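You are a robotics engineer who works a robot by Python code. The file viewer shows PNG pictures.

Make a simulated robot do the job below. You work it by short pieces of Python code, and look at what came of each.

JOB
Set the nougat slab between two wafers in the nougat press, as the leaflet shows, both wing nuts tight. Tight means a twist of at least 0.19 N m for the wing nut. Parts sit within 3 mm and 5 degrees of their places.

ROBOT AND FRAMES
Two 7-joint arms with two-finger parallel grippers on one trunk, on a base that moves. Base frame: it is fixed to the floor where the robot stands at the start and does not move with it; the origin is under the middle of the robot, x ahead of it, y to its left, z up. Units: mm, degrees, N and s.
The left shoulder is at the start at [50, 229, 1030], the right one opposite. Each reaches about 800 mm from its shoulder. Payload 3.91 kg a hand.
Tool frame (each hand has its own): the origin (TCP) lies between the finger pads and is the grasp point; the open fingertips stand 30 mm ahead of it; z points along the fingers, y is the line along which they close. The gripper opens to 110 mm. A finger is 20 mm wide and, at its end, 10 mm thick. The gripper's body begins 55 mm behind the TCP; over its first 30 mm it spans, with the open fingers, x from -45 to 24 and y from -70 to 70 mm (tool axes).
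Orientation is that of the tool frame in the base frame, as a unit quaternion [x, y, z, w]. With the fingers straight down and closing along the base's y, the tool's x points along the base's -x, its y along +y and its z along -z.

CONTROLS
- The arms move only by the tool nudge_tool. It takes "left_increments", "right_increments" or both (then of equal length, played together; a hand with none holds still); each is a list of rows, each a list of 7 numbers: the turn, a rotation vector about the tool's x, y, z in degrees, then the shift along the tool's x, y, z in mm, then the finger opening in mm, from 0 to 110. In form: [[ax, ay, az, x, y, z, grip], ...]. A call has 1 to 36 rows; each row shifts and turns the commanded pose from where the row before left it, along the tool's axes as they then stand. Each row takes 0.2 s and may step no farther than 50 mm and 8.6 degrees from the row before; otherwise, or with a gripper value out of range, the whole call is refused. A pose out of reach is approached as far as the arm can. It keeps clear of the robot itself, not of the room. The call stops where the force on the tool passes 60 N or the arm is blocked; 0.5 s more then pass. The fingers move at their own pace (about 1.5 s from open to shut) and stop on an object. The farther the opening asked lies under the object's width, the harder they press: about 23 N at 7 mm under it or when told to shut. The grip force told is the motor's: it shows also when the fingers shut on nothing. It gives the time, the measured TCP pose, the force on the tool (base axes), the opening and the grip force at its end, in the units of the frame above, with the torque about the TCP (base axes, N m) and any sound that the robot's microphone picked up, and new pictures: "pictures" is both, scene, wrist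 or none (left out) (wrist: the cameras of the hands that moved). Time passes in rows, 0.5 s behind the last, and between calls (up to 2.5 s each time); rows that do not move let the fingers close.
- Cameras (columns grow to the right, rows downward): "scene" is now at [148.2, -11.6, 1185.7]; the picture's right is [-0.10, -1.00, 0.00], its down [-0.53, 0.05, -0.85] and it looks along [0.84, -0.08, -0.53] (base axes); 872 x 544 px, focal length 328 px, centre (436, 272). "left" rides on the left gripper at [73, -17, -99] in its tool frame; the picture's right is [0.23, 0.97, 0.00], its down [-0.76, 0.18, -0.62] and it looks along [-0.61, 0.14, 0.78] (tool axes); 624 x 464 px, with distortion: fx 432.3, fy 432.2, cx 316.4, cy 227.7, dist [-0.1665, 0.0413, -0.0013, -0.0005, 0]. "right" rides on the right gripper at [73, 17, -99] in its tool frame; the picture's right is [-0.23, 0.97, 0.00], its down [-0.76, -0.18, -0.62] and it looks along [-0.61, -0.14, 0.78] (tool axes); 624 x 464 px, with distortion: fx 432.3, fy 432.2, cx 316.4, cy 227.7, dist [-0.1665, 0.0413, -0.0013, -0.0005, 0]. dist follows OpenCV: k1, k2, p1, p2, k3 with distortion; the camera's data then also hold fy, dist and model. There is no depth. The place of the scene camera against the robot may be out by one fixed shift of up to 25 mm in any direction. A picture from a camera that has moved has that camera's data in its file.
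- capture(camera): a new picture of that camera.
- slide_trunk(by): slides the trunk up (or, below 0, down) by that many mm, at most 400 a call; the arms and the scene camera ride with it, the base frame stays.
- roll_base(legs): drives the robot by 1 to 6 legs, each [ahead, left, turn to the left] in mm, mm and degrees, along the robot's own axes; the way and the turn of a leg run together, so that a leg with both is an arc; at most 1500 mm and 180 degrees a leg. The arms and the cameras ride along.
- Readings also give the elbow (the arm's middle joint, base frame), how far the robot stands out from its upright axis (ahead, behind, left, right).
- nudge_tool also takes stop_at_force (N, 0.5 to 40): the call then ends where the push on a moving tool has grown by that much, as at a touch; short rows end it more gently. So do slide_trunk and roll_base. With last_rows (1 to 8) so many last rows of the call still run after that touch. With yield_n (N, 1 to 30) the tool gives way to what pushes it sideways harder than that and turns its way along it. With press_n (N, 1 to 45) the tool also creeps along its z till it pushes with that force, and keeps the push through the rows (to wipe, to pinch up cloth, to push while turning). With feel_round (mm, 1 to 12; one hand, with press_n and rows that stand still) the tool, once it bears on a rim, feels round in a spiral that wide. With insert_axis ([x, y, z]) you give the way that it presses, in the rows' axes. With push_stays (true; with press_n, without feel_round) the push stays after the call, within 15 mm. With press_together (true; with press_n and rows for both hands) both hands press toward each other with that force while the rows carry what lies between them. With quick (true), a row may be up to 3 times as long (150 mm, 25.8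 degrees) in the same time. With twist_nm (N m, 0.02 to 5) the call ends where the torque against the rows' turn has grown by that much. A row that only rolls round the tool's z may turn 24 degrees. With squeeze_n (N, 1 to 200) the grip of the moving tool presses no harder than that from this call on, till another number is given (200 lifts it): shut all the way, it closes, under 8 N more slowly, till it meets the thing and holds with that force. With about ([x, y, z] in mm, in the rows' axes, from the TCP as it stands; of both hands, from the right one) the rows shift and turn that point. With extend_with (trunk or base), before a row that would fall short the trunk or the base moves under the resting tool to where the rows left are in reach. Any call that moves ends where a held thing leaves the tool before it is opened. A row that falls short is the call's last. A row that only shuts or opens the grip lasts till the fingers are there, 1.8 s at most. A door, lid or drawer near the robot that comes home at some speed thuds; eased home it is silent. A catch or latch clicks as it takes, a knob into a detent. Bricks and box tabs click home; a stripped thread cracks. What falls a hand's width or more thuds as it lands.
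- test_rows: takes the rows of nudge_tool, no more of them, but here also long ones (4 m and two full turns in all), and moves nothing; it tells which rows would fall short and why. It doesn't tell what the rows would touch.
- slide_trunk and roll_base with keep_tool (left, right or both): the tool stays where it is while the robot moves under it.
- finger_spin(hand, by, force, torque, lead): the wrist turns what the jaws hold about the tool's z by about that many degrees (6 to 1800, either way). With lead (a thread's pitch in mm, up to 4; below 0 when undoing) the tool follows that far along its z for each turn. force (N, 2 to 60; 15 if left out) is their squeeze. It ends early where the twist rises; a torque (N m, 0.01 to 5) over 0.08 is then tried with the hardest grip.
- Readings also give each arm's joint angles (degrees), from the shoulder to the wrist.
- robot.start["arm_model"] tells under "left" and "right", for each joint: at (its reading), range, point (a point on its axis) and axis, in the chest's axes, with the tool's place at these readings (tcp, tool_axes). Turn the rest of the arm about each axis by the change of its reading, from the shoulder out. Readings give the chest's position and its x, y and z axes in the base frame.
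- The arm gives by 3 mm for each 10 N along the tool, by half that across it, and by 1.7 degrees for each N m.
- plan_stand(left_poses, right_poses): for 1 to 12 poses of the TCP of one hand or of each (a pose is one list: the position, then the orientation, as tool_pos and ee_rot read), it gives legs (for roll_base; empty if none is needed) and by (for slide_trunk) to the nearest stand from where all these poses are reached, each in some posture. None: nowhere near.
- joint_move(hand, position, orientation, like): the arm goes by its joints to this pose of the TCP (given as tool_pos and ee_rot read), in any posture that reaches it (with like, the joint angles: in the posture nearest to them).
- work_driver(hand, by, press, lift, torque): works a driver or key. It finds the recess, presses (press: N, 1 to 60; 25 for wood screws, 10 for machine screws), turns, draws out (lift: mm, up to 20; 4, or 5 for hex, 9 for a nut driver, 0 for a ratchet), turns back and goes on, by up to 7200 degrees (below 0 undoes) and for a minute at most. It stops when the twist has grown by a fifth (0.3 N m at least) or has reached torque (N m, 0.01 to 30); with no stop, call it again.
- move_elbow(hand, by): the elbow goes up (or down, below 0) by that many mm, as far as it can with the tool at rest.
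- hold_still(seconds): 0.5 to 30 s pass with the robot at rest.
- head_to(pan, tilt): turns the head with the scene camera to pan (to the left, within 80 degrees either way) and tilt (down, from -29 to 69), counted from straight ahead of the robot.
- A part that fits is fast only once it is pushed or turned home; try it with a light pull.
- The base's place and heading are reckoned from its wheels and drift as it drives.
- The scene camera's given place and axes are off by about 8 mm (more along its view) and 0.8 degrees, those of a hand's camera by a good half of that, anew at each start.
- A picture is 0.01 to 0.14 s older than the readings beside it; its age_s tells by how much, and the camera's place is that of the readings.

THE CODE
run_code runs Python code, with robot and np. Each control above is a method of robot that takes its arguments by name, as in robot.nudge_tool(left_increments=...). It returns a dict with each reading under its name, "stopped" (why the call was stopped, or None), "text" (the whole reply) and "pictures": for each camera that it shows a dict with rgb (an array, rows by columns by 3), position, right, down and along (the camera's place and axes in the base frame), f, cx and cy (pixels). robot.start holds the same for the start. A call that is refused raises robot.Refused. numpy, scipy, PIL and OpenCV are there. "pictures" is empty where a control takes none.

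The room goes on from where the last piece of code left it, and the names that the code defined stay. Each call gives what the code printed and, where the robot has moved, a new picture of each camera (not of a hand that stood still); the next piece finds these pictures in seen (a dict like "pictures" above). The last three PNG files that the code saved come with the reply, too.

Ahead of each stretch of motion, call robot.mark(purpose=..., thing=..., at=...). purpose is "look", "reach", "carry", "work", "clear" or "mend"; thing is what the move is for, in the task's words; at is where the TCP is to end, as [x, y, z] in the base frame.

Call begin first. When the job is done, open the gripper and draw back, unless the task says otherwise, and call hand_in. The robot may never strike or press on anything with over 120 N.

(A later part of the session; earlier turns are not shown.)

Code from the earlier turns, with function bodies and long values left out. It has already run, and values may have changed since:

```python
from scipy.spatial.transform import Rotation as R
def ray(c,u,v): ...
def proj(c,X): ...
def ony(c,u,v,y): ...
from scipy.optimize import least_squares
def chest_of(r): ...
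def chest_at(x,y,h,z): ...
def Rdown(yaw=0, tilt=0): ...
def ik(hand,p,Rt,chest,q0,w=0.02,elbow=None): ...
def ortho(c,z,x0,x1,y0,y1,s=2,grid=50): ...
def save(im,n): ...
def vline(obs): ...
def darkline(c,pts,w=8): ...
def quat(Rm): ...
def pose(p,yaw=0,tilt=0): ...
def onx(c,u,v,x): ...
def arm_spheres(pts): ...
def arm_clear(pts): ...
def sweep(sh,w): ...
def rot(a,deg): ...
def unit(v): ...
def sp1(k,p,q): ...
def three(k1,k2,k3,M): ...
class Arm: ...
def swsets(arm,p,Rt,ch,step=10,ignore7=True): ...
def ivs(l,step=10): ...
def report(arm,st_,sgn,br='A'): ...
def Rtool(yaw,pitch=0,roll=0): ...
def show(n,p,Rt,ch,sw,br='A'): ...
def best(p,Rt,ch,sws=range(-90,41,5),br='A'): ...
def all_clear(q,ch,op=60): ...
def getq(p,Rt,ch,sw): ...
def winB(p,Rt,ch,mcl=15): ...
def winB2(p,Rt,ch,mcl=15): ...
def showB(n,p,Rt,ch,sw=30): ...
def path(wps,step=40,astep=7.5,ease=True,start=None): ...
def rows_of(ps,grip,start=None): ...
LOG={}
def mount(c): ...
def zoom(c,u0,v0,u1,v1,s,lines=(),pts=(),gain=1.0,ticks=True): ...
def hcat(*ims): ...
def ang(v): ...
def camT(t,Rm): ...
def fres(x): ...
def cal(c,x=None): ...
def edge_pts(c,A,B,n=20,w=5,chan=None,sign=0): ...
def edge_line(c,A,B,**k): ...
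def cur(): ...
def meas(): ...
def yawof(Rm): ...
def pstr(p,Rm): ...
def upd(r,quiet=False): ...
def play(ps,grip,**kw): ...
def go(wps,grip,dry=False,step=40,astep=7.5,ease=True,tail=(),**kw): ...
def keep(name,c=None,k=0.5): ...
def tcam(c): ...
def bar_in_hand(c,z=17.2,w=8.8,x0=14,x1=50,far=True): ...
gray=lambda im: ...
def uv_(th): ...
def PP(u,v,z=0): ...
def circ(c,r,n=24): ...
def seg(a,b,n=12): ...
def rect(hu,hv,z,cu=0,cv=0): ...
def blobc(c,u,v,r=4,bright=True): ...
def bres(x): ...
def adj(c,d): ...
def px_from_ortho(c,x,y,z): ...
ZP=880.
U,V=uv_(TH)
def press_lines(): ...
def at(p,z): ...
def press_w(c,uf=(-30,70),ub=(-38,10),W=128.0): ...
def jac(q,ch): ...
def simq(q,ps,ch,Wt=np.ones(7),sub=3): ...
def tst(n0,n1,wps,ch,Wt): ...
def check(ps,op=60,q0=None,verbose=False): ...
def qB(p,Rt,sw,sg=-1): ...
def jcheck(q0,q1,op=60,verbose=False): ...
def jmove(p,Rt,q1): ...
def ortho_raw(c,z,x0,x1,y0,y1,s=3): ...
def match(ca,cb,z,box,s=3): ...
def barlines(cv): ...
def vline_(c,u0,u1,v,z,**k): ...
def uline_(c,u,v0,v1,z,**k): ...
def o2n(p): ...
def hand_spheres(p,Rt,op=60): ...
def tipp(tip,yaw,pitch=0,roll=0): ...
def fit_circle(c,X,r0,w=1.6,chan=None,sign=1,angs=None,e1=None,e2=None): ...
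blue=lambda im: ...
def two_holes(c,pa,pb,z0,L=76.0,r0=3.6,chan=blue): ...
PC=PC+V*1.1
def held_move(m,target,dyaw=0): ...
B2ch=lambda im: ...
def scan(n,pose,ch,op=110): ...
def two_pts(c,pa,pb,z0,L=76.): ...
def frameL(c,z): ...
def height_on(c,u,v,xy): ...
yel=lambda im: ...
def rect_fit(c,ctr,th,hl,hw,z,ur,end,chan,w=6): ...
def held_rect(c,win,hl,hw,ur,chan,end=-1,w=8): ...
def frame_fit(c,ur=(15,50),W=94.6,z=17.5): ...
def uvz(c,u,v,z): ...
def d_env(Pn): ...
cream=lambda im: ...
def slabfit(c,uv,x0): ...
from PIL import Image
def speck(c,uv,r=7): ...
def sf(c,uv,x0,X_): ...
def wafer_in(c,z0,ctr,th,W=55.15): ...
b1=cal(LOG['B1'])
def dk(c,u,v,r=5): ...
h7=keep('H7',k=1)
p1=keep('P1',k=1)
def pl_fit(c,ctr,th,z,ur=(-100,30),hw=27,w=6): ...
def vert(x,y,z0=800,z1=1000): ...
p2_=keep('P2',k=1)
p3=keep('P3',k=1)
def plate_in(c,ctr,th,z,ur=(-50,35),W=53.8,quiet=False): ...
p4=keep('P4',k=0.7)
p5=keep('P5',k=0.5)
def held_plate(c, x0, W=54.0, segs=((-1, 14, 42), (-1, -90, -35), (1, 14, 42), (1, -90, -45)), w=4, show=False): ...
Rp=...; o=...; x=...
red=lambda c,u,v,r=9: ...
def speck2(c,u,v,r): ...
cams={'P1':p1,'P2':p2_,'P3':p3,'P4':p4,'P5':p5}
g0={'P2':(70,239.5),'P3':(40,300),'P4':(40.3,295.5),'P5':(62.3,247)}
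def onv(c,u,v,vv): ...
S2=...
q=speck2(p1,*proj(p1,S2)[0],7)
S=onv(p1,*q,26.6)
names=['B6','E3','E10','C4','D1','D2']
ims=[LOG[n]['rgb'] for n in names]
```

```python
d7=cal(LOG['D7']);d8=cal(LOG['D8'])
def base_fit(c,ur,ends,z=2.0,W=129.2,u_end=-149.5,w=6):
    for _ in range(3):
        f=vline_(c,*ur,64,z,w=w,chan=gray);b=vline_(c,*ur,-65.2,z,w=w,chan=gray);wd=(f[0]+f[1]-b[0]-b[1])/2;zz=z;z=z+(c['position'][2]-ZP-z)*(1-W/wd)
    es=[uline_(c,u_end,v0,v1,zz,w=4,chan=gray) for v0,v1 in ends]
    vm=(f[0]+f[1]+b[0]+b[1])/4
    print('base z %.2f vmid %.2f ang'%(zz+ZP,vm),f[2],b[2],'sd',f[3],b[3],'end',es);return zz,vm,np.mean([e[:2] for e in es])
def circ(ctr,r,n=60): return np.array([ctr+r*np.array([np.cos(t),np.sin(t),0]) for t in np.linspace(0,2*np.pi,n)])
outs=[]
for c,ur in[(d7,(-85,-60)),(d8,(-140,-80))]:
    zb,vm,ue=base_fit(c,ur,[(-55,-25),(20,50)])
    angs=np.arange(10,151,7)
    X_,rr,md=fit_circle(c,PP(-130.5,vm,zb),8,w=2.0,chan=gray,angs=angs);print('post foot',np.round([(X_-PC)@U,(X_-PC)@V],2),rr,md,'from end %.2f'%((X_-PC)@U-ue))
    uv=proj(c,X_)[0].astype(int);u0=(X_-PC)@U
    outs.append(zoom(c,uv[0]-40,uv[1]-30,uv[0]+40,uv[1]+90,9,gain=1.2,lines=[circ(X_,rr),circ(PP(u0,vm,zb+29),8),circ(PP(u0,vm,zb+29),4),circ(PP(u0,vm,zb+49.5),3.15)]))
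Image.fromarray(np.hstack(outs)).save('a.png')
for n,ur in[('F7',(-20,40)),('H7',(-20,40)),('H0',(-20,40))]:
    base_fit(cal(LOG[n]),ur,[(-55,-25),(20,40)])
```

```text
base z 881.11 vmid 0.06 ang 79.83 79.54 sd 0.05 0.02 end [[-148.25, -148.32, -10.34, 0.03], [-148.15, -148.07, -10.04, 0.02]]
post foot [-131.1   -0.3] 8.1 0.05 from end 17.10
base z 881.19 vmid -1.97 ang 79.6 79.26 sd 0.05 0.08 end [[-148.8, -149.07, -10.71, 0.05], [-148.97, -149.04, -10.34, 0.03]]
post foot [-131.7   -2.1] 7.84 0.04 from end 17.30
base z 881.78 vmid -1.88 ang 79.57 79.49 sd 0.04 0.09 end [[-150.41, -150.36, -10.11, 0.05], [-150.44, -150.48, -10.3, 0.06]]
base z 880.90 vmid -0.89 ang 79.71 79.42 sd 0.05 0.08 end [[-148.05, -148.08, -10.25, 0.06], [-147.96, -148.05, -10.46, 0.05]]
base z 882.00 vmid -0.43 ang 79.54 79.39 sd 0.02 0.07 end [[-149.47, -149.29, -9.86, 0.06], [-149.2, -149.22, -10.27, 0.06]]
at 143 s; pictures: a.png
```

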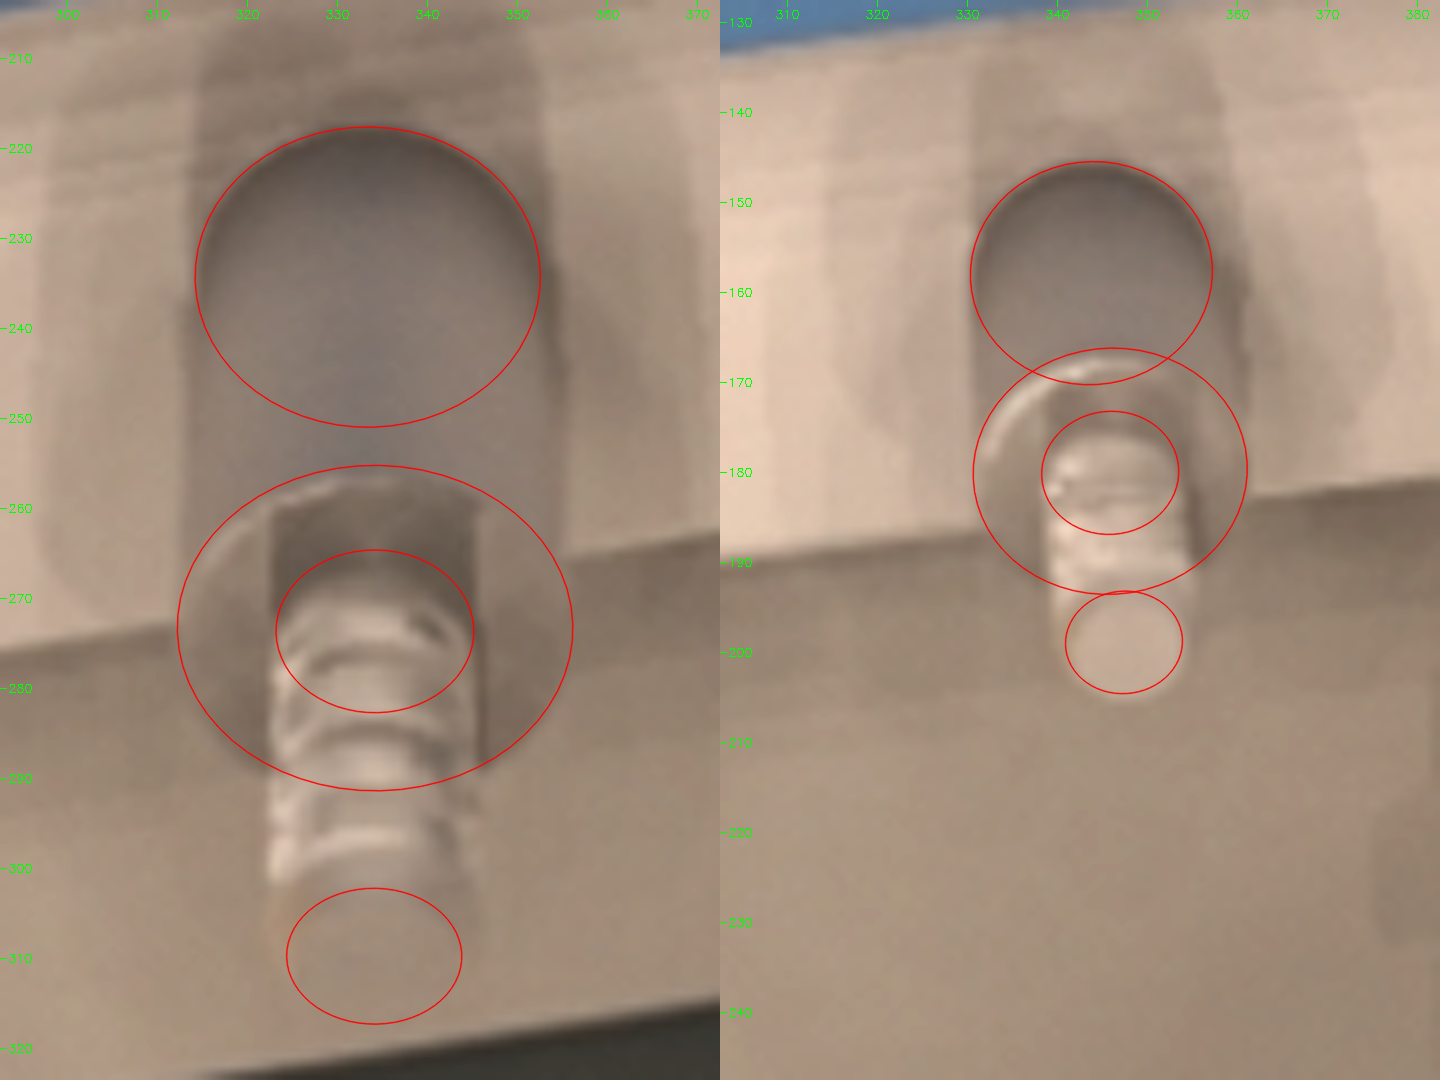

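```python
XP=x.copy()   # plate in the tool
PIN=np.array([0,XP[0],XP[1]])
def plate_pose(top,axis,slope=0.0):
    Rp=Rdown(axis-180)@R.from_euler('y',slope,degrees=True).as_matrix()
    Rt=Rp@(R.from_euler('y',10+XP[3],degrees=True).as_matrix()@R.from_euler('z',XP[2],degrees=True).as_matrix()).T
    return np.array(top)-Rt@PIN,Rt
print(pstr(*plate_pose(o,87.39)),pstr(*cur()))
wps=[plate_pose([1058,-364,925],86.3),plate_pose([1012,-355,948],83),plate_pose(PP(1.5,-0.7,66),79.65)]
ps=path(wps,step=25)
for p_,R_ in ps:
    Rp=R_@R.from_euler('y',10+XP[3],degrees=True).as_matrix();m=p_+R_@PIN
    P_=np.array([m+Rp@[s,t,8] for s in np.linspace(-148,148,75) for t in(-27,-13,0,13,27)])
    print(np.round(m),np.round(d_env(P_).min(0)))
r=go(wps,0,step=25)
```

```text
[1068.  -361.3  912.5] yaw -92.17 tilt [0.0, -10.43] [1068.4 -361.4  912.8] yaw -92.12 tilt [0.07, -10.18]
[1067. -365.  899.] [ 62.  38. 342.  32.]
[1062. -365.  916.] [ 63.  42. 330.  28.]
[1050. -362.  933.] [ 64.  51. 312.  23.]
[1032. -359.  944.] [ 67.  67. 293.  26.]
[1011. -355.  948.] [ 70.  84. 274.  22.]
[ 990. -351.  948.] [ 72. 102. 256.   8.]
[ 969. -347.  947.] [ 75. 120. 238.   7.]
[ 954. -345.  947.] [ 77. 134. 226.   7.]
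[ 948. -344.  946.] [ 78. 139. 220.   6.]
rows 9 hand [181.   5. 130.] arm [185.  18.  79.] margins [ 62.  16.  73.  40. 120.  67.  93.] end q [ -2. 131. -74. 104. -40.  32. -67.] sw 10 maxstep 6.0
t 144.7 | meas [ 945.4 -340.6  970.2] yaw -100.00 tilt [0.23, -10.45] F [-0.5, 0.9, -4.2] T [0.02, -0.04, 0.0] open 53.9 gf 22.8
  q [ -3. 131. -75. 104. -39.  31. -68.] el [792.1, -282.4, 1414.3] sw 8 cl [212. 136. 109. 194.] chz 1223.6
   right joints allow a turn about the tool's z of: [320.0, -120.0]
at 145 s; pictures: scene, right
```

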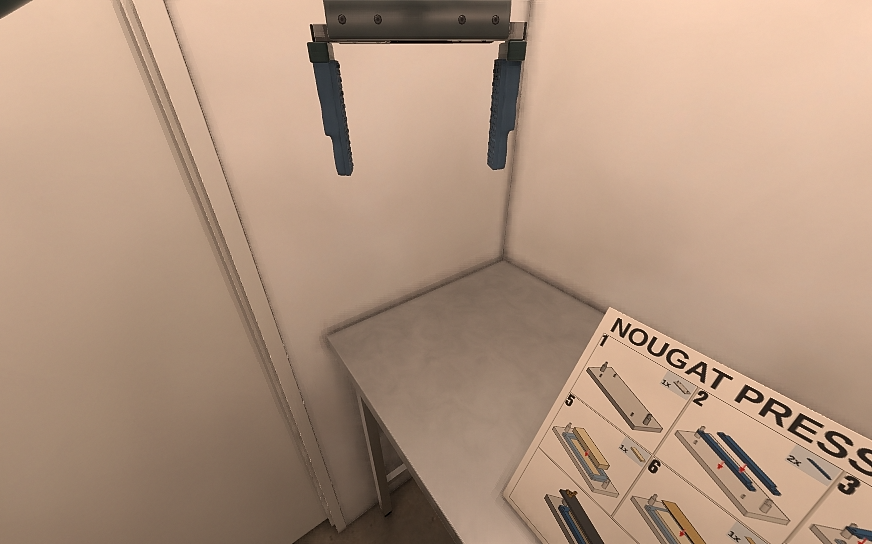

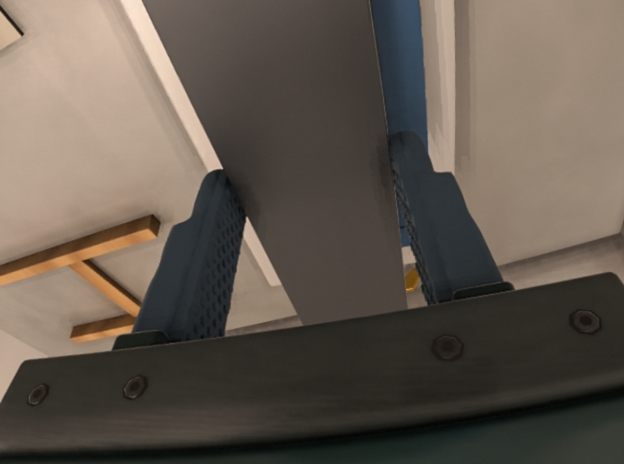

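```python
p6=keep('P6',k=1)
x6,o6,Rp6=held_plate(p6,XP)
Image.fromarray(zoom(p6,100,0,480,340,3,gain=1.4,lines=[np.array([o6+Rp6@[a,s*27,0] for a in np.linspace(-100,55,30)]) for s in(-1,1)])).save('a.png')
def base_fit2(c,z=1.2,W=129.2):
    for _ in range(3):
        f=vline_(c,-30,45,64,z,w=5,chan=gray);b=vline_(c,-25,50,-65.2,z,w=4,chan=gray);b2=vline_(c,-143,-95,-65.2,z,w=3,chan=gray)
        wd=(f[0]+f[1]-b[0]-b[1])/2;zz=z;z=z+(c['position'][2]-ZP-z)*(1-W/wd)
    es=[uline_(c,-148.5,v0,v1,zz,w=3,chan=gray) for v0,v1 in[(-63,-58),(27,31)]]
    print('z %.2f'%(zz+ZP),'back',f,'front',b,b2,'end',es);return zz,f,b,b2,es
for c in(p6,):
    zb,f,b,b2,es=base_fit2(c)
base_fit2(h7)
print('frame back',vline_(p6,-10,45,46.6,18,w=5),vline_(h7,-10,45,46.6,18,w=5))
print('frame end',uline_(p6,-106.3,22,27,zb+17.1,w=3),'junction',uline_(p6,-88.3,22,26,zb+17.1,w=3))
print('plate',np.round([(o6-PC)@U,(o6-PC)@V,o6[2]],2))
Image.fromarray(np.hstack([zoom(p6,235,230,305,310,9,gain=1.3),zoom(p6,385,210,435,290,9,gain=1.3)])).save('b.png')
```

```text
P6 settled [ 947.  -338.8  970.8] yaw -100.01 tilt [0.21, -10.42] | cmd [ 948.4 -339.4  969.4] yaw -99.91 tilt [-0.0, -10.43]
held y,z,yaw,pitch [0.17, 23.33, 0.64, 0.92] med 0.032 | axis ang 79.32 slope 0.49 top z 947.81
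z 881.54 back [63.56, 64.08, 79.4, 0.03] front [-65.74, -65.03, 79.25, 0.1] [-66.18, -66.04, 79.63, 0.03] end [[-147.7, -147.91, -12.67, 0.05], [-147.62, -147.97, -15.15, 0.09]]
z 880.87 back [63.64, 63.81, 79.67, 0.04] front [-65.75, -65.2, 79.38, 0.09] [-65.87, -65.85, 79.77, 0.04] end [[-148.36, -148.15, -7.81, 0.07], [-147.91, -148.06, -12.27, 0.03]]
frame back [46.52, 46.79, 79.52, 0.03] [46.42, 46.51, 79.71, 0.02]
frame end [-105.21, -106.43, -23.88, 1.1] junction [-86.19, -88.87, -44.07, 0.49]
plate [  1.9  -2.  947.8]
at 145 s; pictures: a.png, b.png
```

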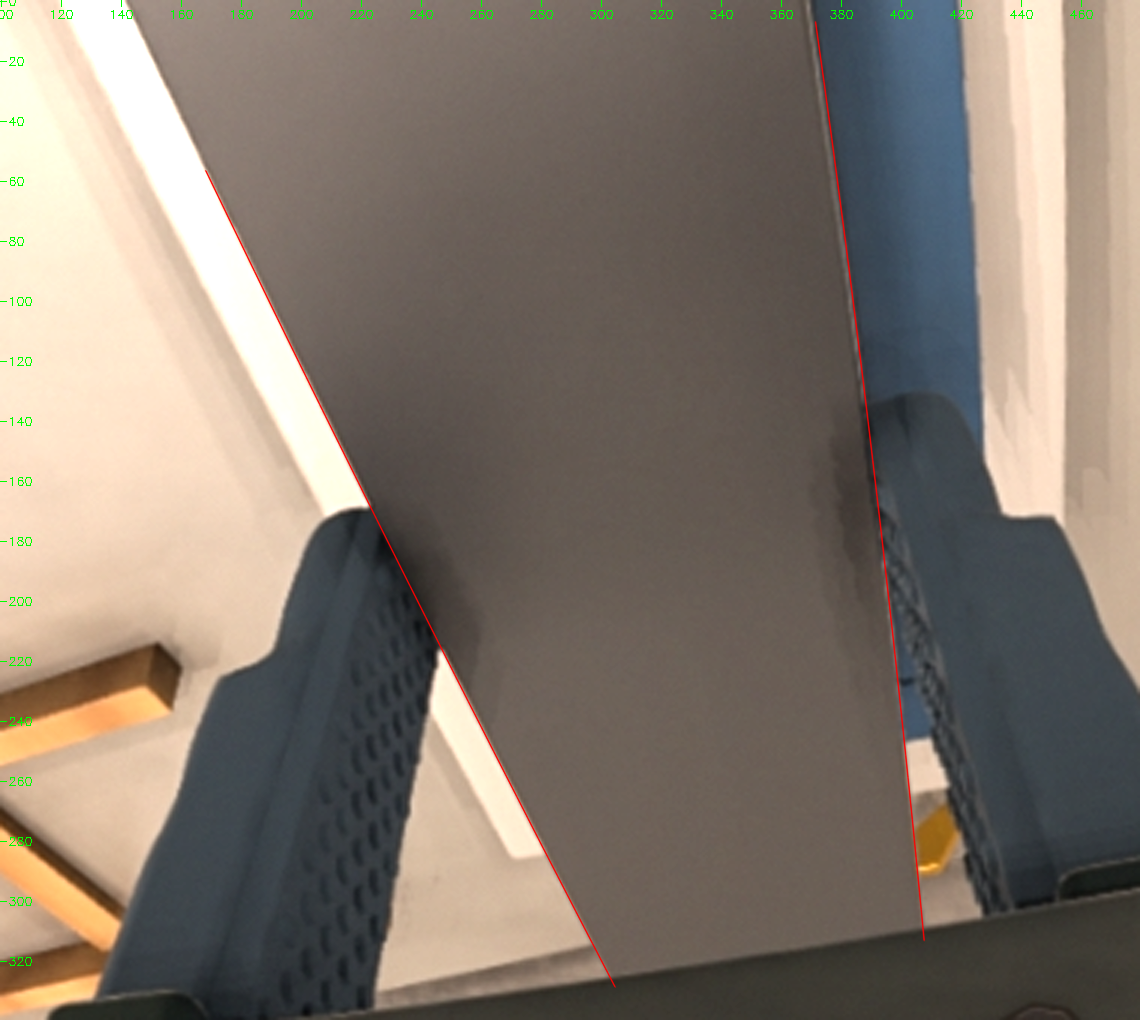

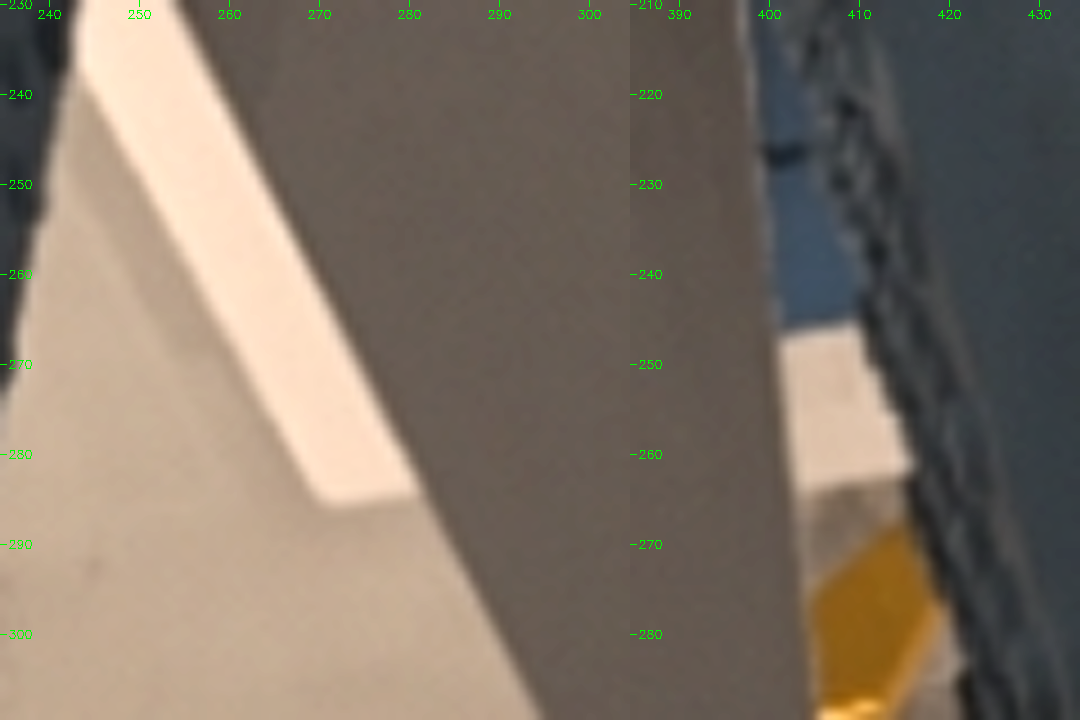

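```python
def held_left(c,pitch=0.18,y=0.0,x0=(23.8,0.3),W=54.0):
    def frame(x):
        Rp=c['tRc']@R.from_euler('y',10+pitch,degrees=True).as_matrix()@R.from_euler('z',x[1],degrees=True).as_matrix()
        return c['tpc']+c['tRc']@np.array([0,y,x[0]]),Rp
    o,Rp=frame(x0);D=[]
    for a,b in((14,65),(-90,-35)):
        D+=[ray(c,*q)[1] for q in edge_pts(c,o+Rp@[a,-W/2,0],o+Rp@[b,-W/2,0],n=25,w=4,chan=gray)]
    D=np.array(D)
    def res(x):
        o,Rp=frame(x);Dl=D@Rp;cl=(c['position']-o)@Rp;t=-cl[2]/Dl[:,2];return cl[1]+t*Dl[:,1]+W/2
    s=least_squares(res,x0,loss='soft_l1',f_scale=0.05);o,Rp=frame(s.x)
    print('z,yaw',np.round(s.x,2).tolist(),'med',np.median(np.abs(s.fun)).round(3),'| axis %.2f slope %.2f'%(ang(Rp[:,0]),np.degrees(np.arcsin(Rp[2,0]))),'uvz',np.round([(o-PC)@U,(o-PC)@V,o[2]],2).tolist());return s.x,o,Rp
for c in(p4,p5,p6): xl,o6,Rp6=held_left(c)
for pt in(0,0.4): held_left(p6,pitch=pt)
```

```text
z,yaw [23.68, 0.31] med 0.013 | axis 87.57 slope -0.07 uvz [1.39, 123.99, 867.67]
z,yaw [23.68, 0.33] med 0.023 | axis 87.51 slope 0.03 uvz [1.25, 121.55, 889.17]
z,yaw [23.74, 0.32] med 0.01 | axis 79.63 slope -0.24 uvz [1.85, -2.22, 947.41]
z,yaw [23.73, 0.25] med 0.014 | axis 79.71 slope -0.42 uvz [1.85, -2.22, 947.41]
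z,yaw [23.74, 0.42] med 0.019 | axis 79.54 slope -0.02 uvz [1.85, -2.22, 947.41]
at 145 s; pictures: none, as the robot has not moved
```

```python
XP=np.array([0,23.7,0.32,0.18]);PIN=np.array([0,0,23.7])
pe=plate_pose(PP(1.95,-0.95,61.8),79.5)
p,Rm=cur();print(np.round(pe[0]-p,2))
r=play([((p+pe[0])/2+0.3*V,pe[1]),pe],0)
c=robot.capture(camera='right')['pictures']['right']
p7=keep('P7',c,k=1)
xl,o7,Rp7=held_left(p7)
zb,f,b,b2,es=base_fit2(p7)
print('frame back',vline_(p7,-10,45,46.6,18,w=5),'frame end',uline_(p7,-106.3,26,30,zb+17.1,w=3))
```

```text
[ 1.2 -0.2 -5.6]
t 145.4 | meas [ 948.9 -340.4  964.1] yaw -99.94 tilt [-0.06, -10.09] F [-0.2, 0.2, -6.1] T [0.01, -0.03, -0.01] open 53.9 gf 23.3
  q [ -3. 130. -75. 104. -39.  30. -68.] el [797.6, -286.7, 1410.2] sw 9 cl [210. 134. 108. 188.] chz 1223.6
   right joints allow a turn about the tool's z of: [320.0, -120.0]
P7 settled [ 950.1 -338.3  964.2] yaw -99.96 tilt [-0.06, -10.0] | cmd [ 948.1 -339.1  965.1] yaw -100.18 tilt [-0.0, -10.18]
z,yaw [23.7, 0.33] med 0.034 | axis 79.73 slope 0.18 uvz [3.16, 0.87, 940.88]
z 880.49 back [64.79, 65.1, 79.56, 0.05] front [-64.49, -64.03, 79.45, 0.06] [-64.68, -64.64, 79.75, 0.04] end [[-146.98, -146.88, -9.01, 0.05], [-146.94, -148.91, -36.41, 0.38]]
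frame back [47.44, 47.64, 79.58, 0.03] frame end [-107.81, -105.28, 22.08, 1.06]
at 145 s; pictures: scene, right
```

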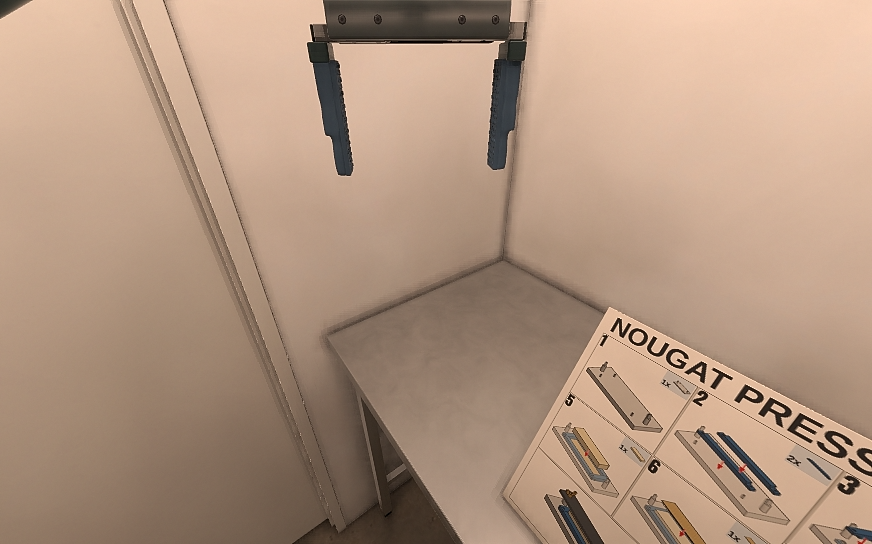

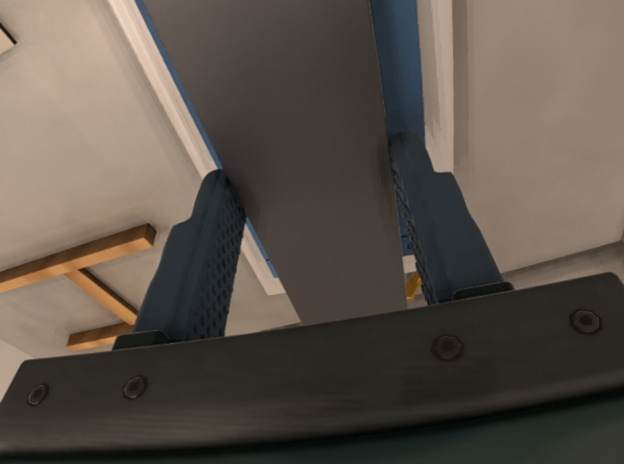

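```python
p2,R2=held_move(o7,o7-0.4*V-0.15*U,-0.1)
zs=[1.2,2.4,3.6,4.8,6.2,8,10.5,13.5,16.5,19,20.8,22,23]
robot.mark(purpose='carry',thing='press plate',at=[float(a) for a in p2+[0,0,-22.5]])
r=play([(p2+[0,0,-z],R2) for z in zs],0,stop_at_force=5)
c=robot.capture(camera='right')['pictures']['right']
p8=keep('P8',c,k=1)
xl,o8,Rp8=held_left(p8)
zf,vm=frame_fit(p8,W=94.3)
```

```text
t 148.7 | meas [ 947.5 -339.8  943.9] yaw -99.92 tilt [0.1, -10.1] F [-1.5, -1.6, -2.5] T [-0.06, 0.04, -0.03] open 53.9 gf 22.9
  q [ -5. 127. -74. 102. -40.  28. -66.] el [806.2, -283.2, 1393.4] sw 8 cl [210. 134. 102. 169.] chz 1223.5
   right joints allow a turn about the tool's z of: [320.0, -120.0] | stopped in row 13 (right hand): the force on the tool changed by as much as was asked; the commanded pose now lies on the row's line, as far along as the tool got
P8 settled [ 949.4 -339.3  944.5] yaw -99.98 tilt [0.16, -10.04] | cmd [ 947.5 -339.8  943.9] yaw -99.92 tilt [0.1, -10.1]
z,yaw [23.93, 0.41] med 0.161 | axis 79.58 slope 0.13 uvz [1.92, 0.28, 920.89]
frame top z 898.71 vmid -0.71 ang 79.59 79.67
at 149 s; pictures: scene, right
```

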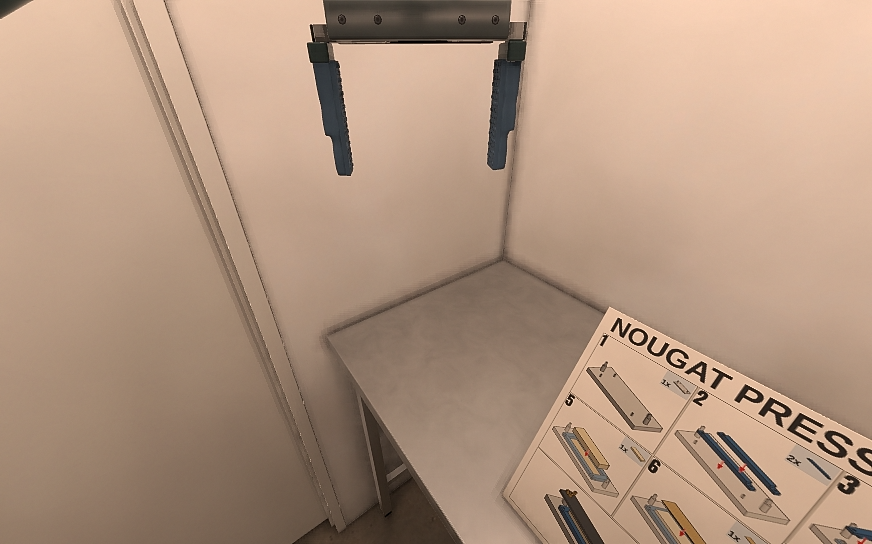

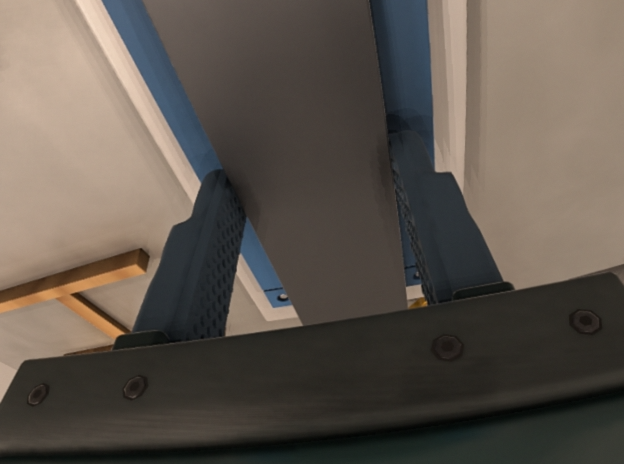

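```python
N1=np.array([964,-534,869.])
outs=[]
for n in['D3','D8','D7','F7','H7','P1']:
    c=cal(LOG[n]);uv=proj(c,N1)[0].astype(int);print(n,uv,np.round(c['position']))
    outs.append(zoom(c,uv[0]-50,uv[1]-35,uv[0]+50,uv[1]+40,6,gain=1.3))
Image.fromarray(np.vstack([np.hstack(outs[:3]),np.hstack(outs[3:])])).save('a.png')
N2=np.array([881,-115,869.])
vis=[]
for n,d in LOG.items():
    g=cal(d);Rc=np.stack([g['right'],g['down'],g['along']],1);Q=(N2-g['position'])@Rc;uv=proj(g,N2)[0]
    if Q[2]>0 and np.hypot(Q[0],Q[1])/Q[2]<1.1 and 3<uv[0]<620 and 3<uv[1]<355-uv[0]*0.14: print('nut2',n,np.round(uv),np.round(g['position']))
```

```text
D3 [444 258] [ 956. -393. 1069.]
D8 [428 212] [ 944. -375. 1115.]
D7 [451 294] [ 958. -391. 1040.]
F7 [394 236] [ 987. -256. 1110.]
H7 [429 282] [ 984. -253. 1047.]
P1 [272 318] [1069. -253. 1045.]
nut2 A1 [ 22. 256.] [ 613. -301. 1109.]
nut2 A5 [ 64. 231.] [ 614. -265. 1140.]
nut2 A9 [192. 141.] [ 675. -275. 1302.]
nut2 B1 [367. 113.] [ 870. -313. 1302.]
nut2 E3 [520. 220.] [ 929. -332. 1046.]
nut2 E4 [537. 251.] [ 932. -332. 1020.]
nut2 E5 [533. 253.] [ 927. -333. 1020.]
nut2 E6 [538. 254.] [ 930. -334. 1019.]
nut2 E7 [536. 257.] [ 928. -334. 1019.]
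nut2 E8 [535. 255.] [ 928. -334. 1019.]
nut2 E9 [535. 257.] [ 928. -333. 1019.]
nut2 E10 [500. 212.] [ 927. -360. 1083.]
at 149 s; pictures: a.png
```

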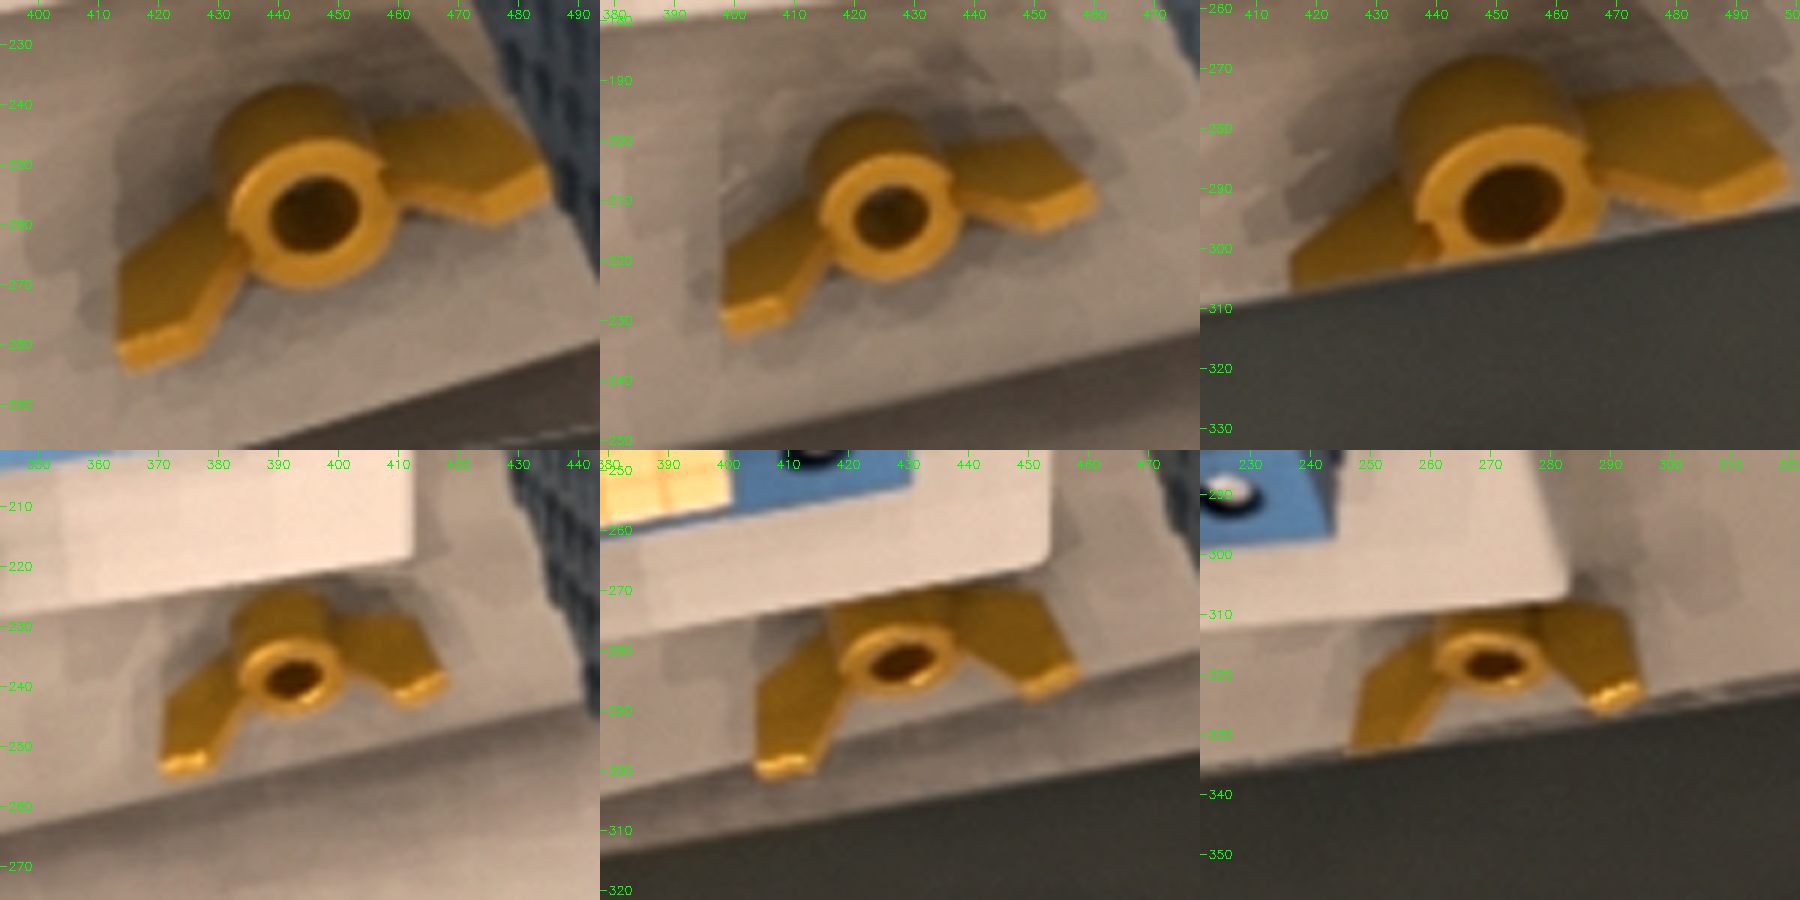

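```python
org={'D3':(394,223),'D8':(378,177),'F7':(344,201),'H7':(379,247)}
pts={'D3':{'h':(315,214),'Llo':(117,266),'Ltn':(116,345),'Ltf':(132,372),'Lin':(188,322),'Lif':(204,350),'Rlo':(485,102),'Rin':(478,197),'Rif':(497,226)},
'D8':{'h':(292,217),'Llo':(125,248),'Ltn':(120,314),'Ltf':(130,338),'Lin':(178,294),'Lif':(193,318),'Rlo':(437,135),'Rtn':(487,179),'Rtf':(500,208),'Rin':(430,208),'Rif':(445,233)},
'F7':{'h':(296,230),'Llo':(168,245),'Ltn':(160,308),'Ltf':(164,326),'Rlo':(416,165),'Rtn':(445,220),'Rtf':(449,239)},
'H7':{'h':(302,213),'Llo':(157,235),'Ltn':(155,310),'Ltf':(160,330),'Rlo':(440,141),'Rtn':(478,212),'Rtf':(481,232)}}
def nutpt(k,x):
    cx,cy,ph,zh,rl,zl,rt,zt,ri,t=x[:10];a=np.array([np.cos(np.radians(ph)),np.sin(np.radians(ph)),0]);n=np.array([-a[1],a[0],0]);o=np.array([cx,cy,860.])
    if k=='h': return o+[0,0,zh]
    s=1 if k[0]=='R' else -1
    r_,z_={'lo':(rl,zl),'tn':(rt,zt),'tf':(rt,zt),'in':(ri,zt),'if':(ri,zt)}[k[1:]]
    return o+s*r_*a+[0,0,z_]+n*t/2*(-1 if k[2]=='f' else 1)
cs={n:cal(LOG[n]) for n in org}
def res(x):
    out=[]
    for i,n in enumerate(org):
        off=x[10+3*i:13+3*i]
        for k,uv in pts[n].items():
            out+=list(proj(cs[n],nutpt(k,x)+off)[0]-(np.array(org[n])+(np.array(uv)+0.5)/6-0.5))
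        out+=list(off*0.5/0.8)
    return np.array(out)
s=least_squares(res,np.r_[964,-534,-5,10,18,7,19,20,13,3,np.zeros(12)]);print(np.round(s.x[:10],2).tolist(),np.round(s.x[10:],1).tolist(),np.sqrt(np.mean(s.fun**2)))
NX=s.x[:10].copy()
c=cs['D3'];ctr=nutpt('h',NX)+s.x[10:13]
print(fit_circle(c,ctr,3.7,w=1.2,chan=gray,sign=1),fit_circle(c,ctr,7,w=1.2,chan=lambda im:im[...,2],sign=1,angs=np.r_[215:335:8]))
```

```text
[963.25, -534.46, 5.49, 8.65, 18.5, 5.98, 20.81, 17.8, 14.08, 3.75] [1.6, -0.2, -0.1, -0.6, 0.4, 0.0, -1.2, -0.6, 0.7, 0.2, 0.5, -0.6] 0.4608457444208603
(array([ 964.7, -534.4,  868.5]), 4.18, 0.04) (array([ 964.7, -534.9,  868.5]), 6.95, 0.06)
at 149 s; pictures: none, as the robot has not moved
```

```python
WALLY=-570.5;FTOP=921
def nut_pose(bottom,yaw,pitch,gz=21.0):
    """pose with the line between the wing tips (17.8 over the nut's bottom) at tool (0,0,gz)"""
    Rt=Rtool(yaw,pitch);return np.array(bottom)+[0,0,17.8]-Rt@[0,0,gz],Rt
NB1=np.array([963.3,-534.5,860.])
PR=PP(-131.0,-0.7,0)[:2];PL=PP(134.3,-0.3,0)[:2];print(PR,PL)
p,Rm=cur()
hov=nut_pose(NB1+[0,12,45],-88,-16)
wps=[(p+[0,0,22],Rm),nut_pose([965,-450,955],-94,-13),nut_pose([964,-510,930],-89,-16),hov,nut_pose(NB1,-88,-16)]
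ps=path(wps);qs=check(ps,58,verbose=True)
wps2=[nut_pose(NB1+[0,4,45],-88,-16),nut_pose([950,-505,940],-60,-16),nut_pose(at(PR,937),10,-16)]
ps2=path(wps2,start=ps[-1]);qs2=check(ps2,42,q0=qs[-1],verbose=True)
ps3=[nut_pose(at(PR,930),y,-16) for y in np.arange(10,-200,-8.)];qs3=check(ps3,42,q0=qs2[-1],verbose=True)
```

```text
[ 924.1 -474.1] [ 971.5 -213. ]
[ 949. -339.  961.] [ -3. 129. -74. 103. -39.  31. -68.] 9 [190. 120. 131.] [208. 132. 108.]
[ 954. -360.  981.] [  1. 131. -78. 101. -38.  34. -73.] 10 [171. 116. 138.] [197. 128. 122.]
[ 960. -397.  989.] [  6. 130. -83.  96. -38.  36. -79.] 11 [138. 109. 157.] [164. 121. 136.]
[ 965. -434.  993.] [ 10. 129. -89.  91. -38.  38. -86.] 11 [104. 104. 182.] [130. 117. 139.]
[ 965. -471.  988.] [ 14. 127. -94.  87. -39.  38. -93.] 11 [ 71. 105. 201.] [ 99. 118. 136.]
[ 964. -504.  969.] [  18.  123. -100.   82.  -39.   35.  -98.] 9 [ 38. 104. 215.] [ 72. 120. 127.]
[ 963. -520.  935.] [  22.  118. -106.   78.  -38.   33. -101.] 8 [ 21. 104. 225.] [ 56. 122. 113.]
[ 963. -527.  909.] [  25.  114. -111.   74.  -36.   31. -103.] 6 [ 14. 104. 233.] [ 48. 121. 100.]
[ 963. -529.  898.] [  27.  112. -113.   73.  -35.   30. -103.] 5 [ 12. 104. 236.] [ 47. 121.  94.]
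rows 9 hand [ 12. 104. 131.] arm [ 47. 117.  94.] margins [ 63.  16.  34.  41. 125.  77.  69.] end q [  27.  112. -113.   73.  -35.   30. -103.] sw 5 maxstep 7.0
[ 963. -528.  915.] [  25.  115. -110.   75.  -36.   32. -103.] 7 [ 13. 104. 233.] [ 48. 121. 103.]
[ 963. -523.  948.] [  23.  120. -106.   78.  -38.   34. -102.] 9 [ 17. 104. 227.] [ 52. 122. 117.]
[ 959. -515.  965.] [  23.  124. -105.   83.  -41.   32. -107.] 11 [ 19. 108. 215.] [ 58. 133. 129.]
[ 955. -509.  972.] [  24.  127. -105.   86.  -43.   30. -112.] 12 [ 19. 112. 202.] [ 62. 144. 136.]
[ 951. -504.  976.] [  26.  129. -105.   89.  -46.   28. -117.] 14 [ 20. 116. 187.] [ 65. 154. 141.]
[ 947. -500.  978.] [  27.  130. -105.   92.  -48.   27. -122.] 16 [ 20. 121. 175.] [ 67. 163. 144.]
[ 944. -496.  978.] [  30.  132. -106.   93.  -51.   26. -128.] 18 [ 20. 126. 167.] [ 68. 170. 147.]
[ 940. -492.  978.] [  32.  133. -107.   95.  -53.   26. -134.] 20 [ 20. 132. 160.] [ 68. 177. 149.]
[ 937. -489.  978.] [  35.  135. -107.   96.  -55.   26. -140.] 22 [ 22. 138. 156.] [ 67. 184. 151.]
[ 934. -486.  978.] [  38.  136. -108.   97.  -57.   26. -147.] 25 [ 23. 145. 154.] [ 65. 190. 154.]
[ 931. -483.  978.] [  42.  138. -109.   98.  -59.   27. -154.] 29 [ 25. 153. 155.] [ 62. 196. 155.]
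[ 928. -480.  977.] [  46.  139. -109.   98.  -60.   28. -162.] 32 [ 27. 161. 158.] [ 59. 202. 157.]
[ 925. -478.  977.] [  50.  141. -110.   99.  -61.   30. -170.] 36 [ 30. 170. 164.] [ 55. 206. 159.]
[ 923. -476.  976.] [  54.  142. -110.   98.  -61.   32. -179.] 40 [ 33. 178. 172.] [ 49. 210. 160.]
[ 921. -475.  976.] [  58.  144. -110.   98.  -61.   35. -188.] 44 [ 30. 179. 182.] [ 43. 213. 161.]
[ 919. -475.  975.] [  61.  145. -110.   97.  -61.   37. -194.] 47 [ 27. 177. 188.] [ 37. 215. 161.]
[ 918. -475.  975.] [  62.  145. -110.   97.  -61.   38. -197.] 48 [ 26. 176. 189.] [ 35. 216. 161.]
rows 17 hand [ 13. 104. 154.] arm [ 35. 121. 103.] margins [ 89.   2.  37.  45. 103.  77. -25.] end q [  62.  145. -110.   97.  -61.   38. -197.] sw 48 maxstep 9.0
[ 918. -475.  968.] [  63.  145. -111.   96.  -62.   37. -197.] 48 [ 26. 176. 189.] [ 34. 216. 161.]
[ 918. -474.  968.] [  59.  144. -112.   98.  -62.   33. -186.] 44 [ 31. 182. 180.] [ 42. 217. 161.]
[ 918. -473.  968.] [  54.  142. -112.  100.  -62.   29. -176.] 39 [ 34. 182. 167.] [ 51. 217. 157.]
[ 918. -473.  968.] [  49.  141. -112.  101.  -61.   26. -165.] 34 [ 34. 175. 155.] [ 60. 215. 151.]
[ 919. -472.  968.] [  43.  139. -111.  102.  -60.   23. -155.] 28 [ 34. 169. 146.] [ 67. 213. 145.]
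[ 919. -471.  968.] [  37.  137. -110.  102.  -59.   20. -146.] 23 [ 36. 163. 139.] [ 75. 210. 140.]
[ 920. -471.  968.] [  32.  135. -108.  103.  -57.   19. -137.] 19 [ 38. 158. 135.] [ 82. 206. 135.]
[ 920. -470.  968.] [  26.  134. -106.  103.  -54.   18. -129.] 15 [ 42. 154. 134.] [ 88. 200. 132.]
[ 921. -469.  968.] [  22.  132. -104.  102.  -52.   18. -121.] 11 [ 46. 150. 137.] [ 93. 194. 129.]
[ 921. -469.  968.] [  18.  131. -102.  102.  -49.   19. -114.] 8 [ 51. 147. 143.] [ 98. 187. 128.]
[ 922. -469.  968.] [  14.  130. -100.  101.  -45.   20. -108.] 6 [ 57. 145. 151.] [101. 180. 128.]
[ 923. -468.  968.] [  11.  130.  -99.   99.  -42.   22. -102.] 5 [ 63. 145. 154.] [104. 172. 129.]
[ 924. -468.  968.] [  9. 129. -97.  98. -39.  25. -96.] 3 [ 69. 145. 159.] [105. 164. 130.]
[ 925. -468.  968.] [  7. 128. -96.  96. -36.  27. -90.] 2 [ 73. 144. 164.] [106. 156. 132.]
[ 925. -468.  968.] [  5. 127. -95.  94. -33.  30. -85.] 1 [ 66. 138. 171.] [105. 148. 134.]
[ 926. -469.  968.] [  4. 126. -94.  92. -29.  33. -80.] 0 [ 60. 131. 178.] [103. 140. 133.]
[ 927. -469.  968.] [  2. 125. -94.  90. -26.  36. -75.] -1 [ 54. 118. 186.] [100. 133. 130.]
[ 928. -469.  968.] [  1. 124. -94.  88. -23.  39. -70.] -2 [ 48. 106. 194.] [ 96. 126. 127.]
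[ 928. -470.  968.] [  0. 123. -94.  85. -20.  42. -65.] -3 [ 44.  95. 199.] [ 91. 119. 124.]
[ 929. -471.  968.] [ -0. 122. -94.  83. -17.  45. -60.] -4 [ 40.  86. 200.] [ 85. 114. 121.]
[ 929. -471.  968.] [ -1. 121. -95.  81. -13.  48. -55.] -5 [ 37.  80. 200.] [ 78. 109. 118.]
[ 929. -472.  968.] [ -1. 120. -95.  78. -10.  51. -50.] -6 [ 35.  75. 201.] [ 71. 105. 115.]
[ 930. -473.  968.] [ -1. 119. -96.  76.  -7.  54. -45.] -7 [ 34.  72. 203.] [ 64. 103. 113.]
[ 930. -473.  968.] [ -1. 118. -97.  74.  -3.  56. -40.] -8 [ 34.  71. 206.] [ 56. 101. 110.]
[ 930. -474.  968.] [ -1. 117. -99.  72.   0.  58. -35.] -9 [ 34.  73. 210.] [ 48. 100. 108.]
[ 930. -475.  968.] [  -1.  116. -100.   71.    4.   60.  -30.] -11 [ 29.  76. 215.] [ 39. 101. 106.]
[ 930. -476.  968.] [  -1.  116. -102.   70.    7.   62.  -25.] -12 [ 24.  82. 221.] [ 31. 103. 104.]
rows 27 hand [ 24.  71. 134.] arm [ 31. 100. 104.] margins [ 65.   2.  35.  41. 102.  53. -25.] end q [  -1.  116. -102.   70.    7.   62.  -25.] sw -12 maxstep 10.0
at 149 s; pictures: none, as the robot has not moved
```

```python
a9=cal(LOG['A9']);a5=cal(LOG['A5'])
Image.fromarray(np.hstack([zoom(b1,327,73,407,153,7,gain=1.0),zoom(a9,152,101,232,181,7,gain=1.0),zoom(a5,24,191,104,271,7)])).save('a.png')
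Image.fromarray(np.hstack([b1['rgb'],a9['rgb'],LOG['A1']['rgb']])).save('b.png')
NB2=np.array([881,-115,860.])
p,Rm=cur()
for pit in(0,5):
    hov=nut_pose(NB2+[8,-3,50],-23,pit)
    wps=[(p+[0,0,24],Rm),nut_pose([948,-260,960],-70,-3),nut_pose([915,-160,950],-35,pit),hov,nut_pose(NB2,-23,pit)]
    ps=path(wps);qs=check(ps,58,verbose=True)
```

```text
[ 949. -339.  962.] [ -3. 129. -74. 103. -39.  31. -68.] 9 [190. 120. 131.] [208. 132. 108.]
[ 949. -329.  983.] [ -0. 133. -74. 105. -39.  33. -71.] 12 [203. 122. 123.] [205. 134. 115.]
[ 949. -311.  991.] [  2. 134. -73. 107. -41.  34. -75.] 15 [220. 124. 114.] [201. 138. 115.]
[ 949. -292.  995.] [  4. 134. -71. 109. -43.  34. -79.] 18 [230. 122. 108.] [197. 141. 114.]
[ 948. -274.  998.] [  5. 135. -69. 110. -44.  34. -83.] 20 [242. 121. 105.] [194. 144. 113.]
[ 947. -255.  999.] [  6. 134. -66. 111. -47.  35. -86.] 22 [256. 120. 103.] [193. 146. 112.]
[ 944. -235.  998.] [  6. 134. -64. 113. -49.  35. -89.] 24 [270. 123. 101.] [193. 149. 110.]
[ 939. -216.  997.] [  6. 133. -61. 114. -51.  36. -91.] 26 [286. 129.  96.] [194. 154. 105.]
[ 931. -196.  995.] [  5. 133. -58. 116. -53.  36. -93.] 28 [303. 137.  80.] [197. 161.  99.]
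[ 922. -176.  992.] [  3. 132. -54. 118. -56.  35. -95.] 29 [322. 148.  65.] [202. 170.  91.]
[ 912. -153.  987.] [  0. 131. -49. 120. -60.  35. -95.] 30 [344. 162.  51.] [210. 180.  82.]
[ 898. -129.  969.] [ -6. 130. -43. 122. -66.  32. -92.] 29 [368. 179.  41.] [228. 195.  63.]
[ 886. -117.  936.] [-16. 128. -37. 123. -74.  27. -84.] 27 [381. 194.  43.] [252. 208.  43.]
[ 882. -115.  910.] [-24. 126. -34. 122. -80.  23. -78.] 24 [383. 198.  49.] [267. 212.  36.]
[ 881. -115.  899.] [-28. 125. -32. 121. -83.  22. -75.] 24 [383. 199.  53.] [273. 212.  35.]
rows 15 hand [190. 120.  41.] arm [193. 132.  35.] margins [38. 12. 73. 21. 81. 79. 77.] end q [-28. 125. -32. 121. -83.  22. -75.] sw 24 maxstep 10.0
[ 949. -339.  962.] [ -3. 129. -74. 103. -39.  31. -68.] 9 [190. 120. 131.] [208. 132. 108.]
[ 949. -328.  983.] [ -0. 133. -74. 105. -39.  33. -71.] 12 [203. 122. 122.] [206. 134. 115.]
[ 949. -310.  991.] [  2. 134. -72. 107. -41.  34. -75.] 15 [220. 124. 114.] [202. 138. 115.]
[ 949. -291.  996.] [  4. 135. -71. 109. -43.  34. -79.] 17 [231. 122. 108.] [198. 141. 114.]
[ 948. -273.  998.] [  5. 135. -69. 110. -45.  34. -83.] 20 [243. 121. 105.] [195. 144. 113.]
[ 947. -254.  999.] [  6. 134. -66. 111. -47.  35. -86.] 23 [256. 120. 103.] [192. 146. 112.]
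[ 944. -235.  998.] [  7. 133. -64. 112. -48.  36. -90.] 25 [270. 122. 102.] [188. 147. 111.]
[ 939. -217.  997.] [  8. 132. -62. 113. -49.  38. -94.] 28 [283. 126.  98.] [184. 148. 109.]
[ 932. -198.  995.] [  9. 131. -60. 114. -50.  40. -98.] 31 [298. 132.  85.] [181. 151. 106.]
[ 923. -177.  992.] [   9.  129.  -57.  115.  -52.   41. -101.] 33 [316. 141.  71.] [181. 156. 100.]
[ 914. -155.  987.] [   7.  128.  -52.  117.  -55.   41. -102.] 35 [338. 153.  57.] [186. 164.  92.]
[ 900. -131.  969.] [  1. 125. -46. 119. -61.  39. -99.] 36 [364. 170.  47.] [199. 178.  75.]
[ 888. -117.  937.] [ -7. 121. -41. 119. -69.  35. -94.] 36 [378. 184.  49.] [213. 190.  57.]
[ 883. -116.  910.] [-13. 118. -39. 118. -74.  33. -89.] 35 [379. 189.  58.] [219. 195.  48.]
[ 883. -116.  899.] [-15. 116. -37. 117. -76.  32. -88.] 36 [379. 189.  63.] [220. 195.  46.]
rows 15 hand [190. 120.  47.] arm [181. 132.  46.] margins [51. 12. 73. 25. 88. 74. 70.] end q [-15. 116. -37. 117. -76.  32. -88.] sw 36 maxstep 8.0
at 149 s; pictures: a.png, b.png
```

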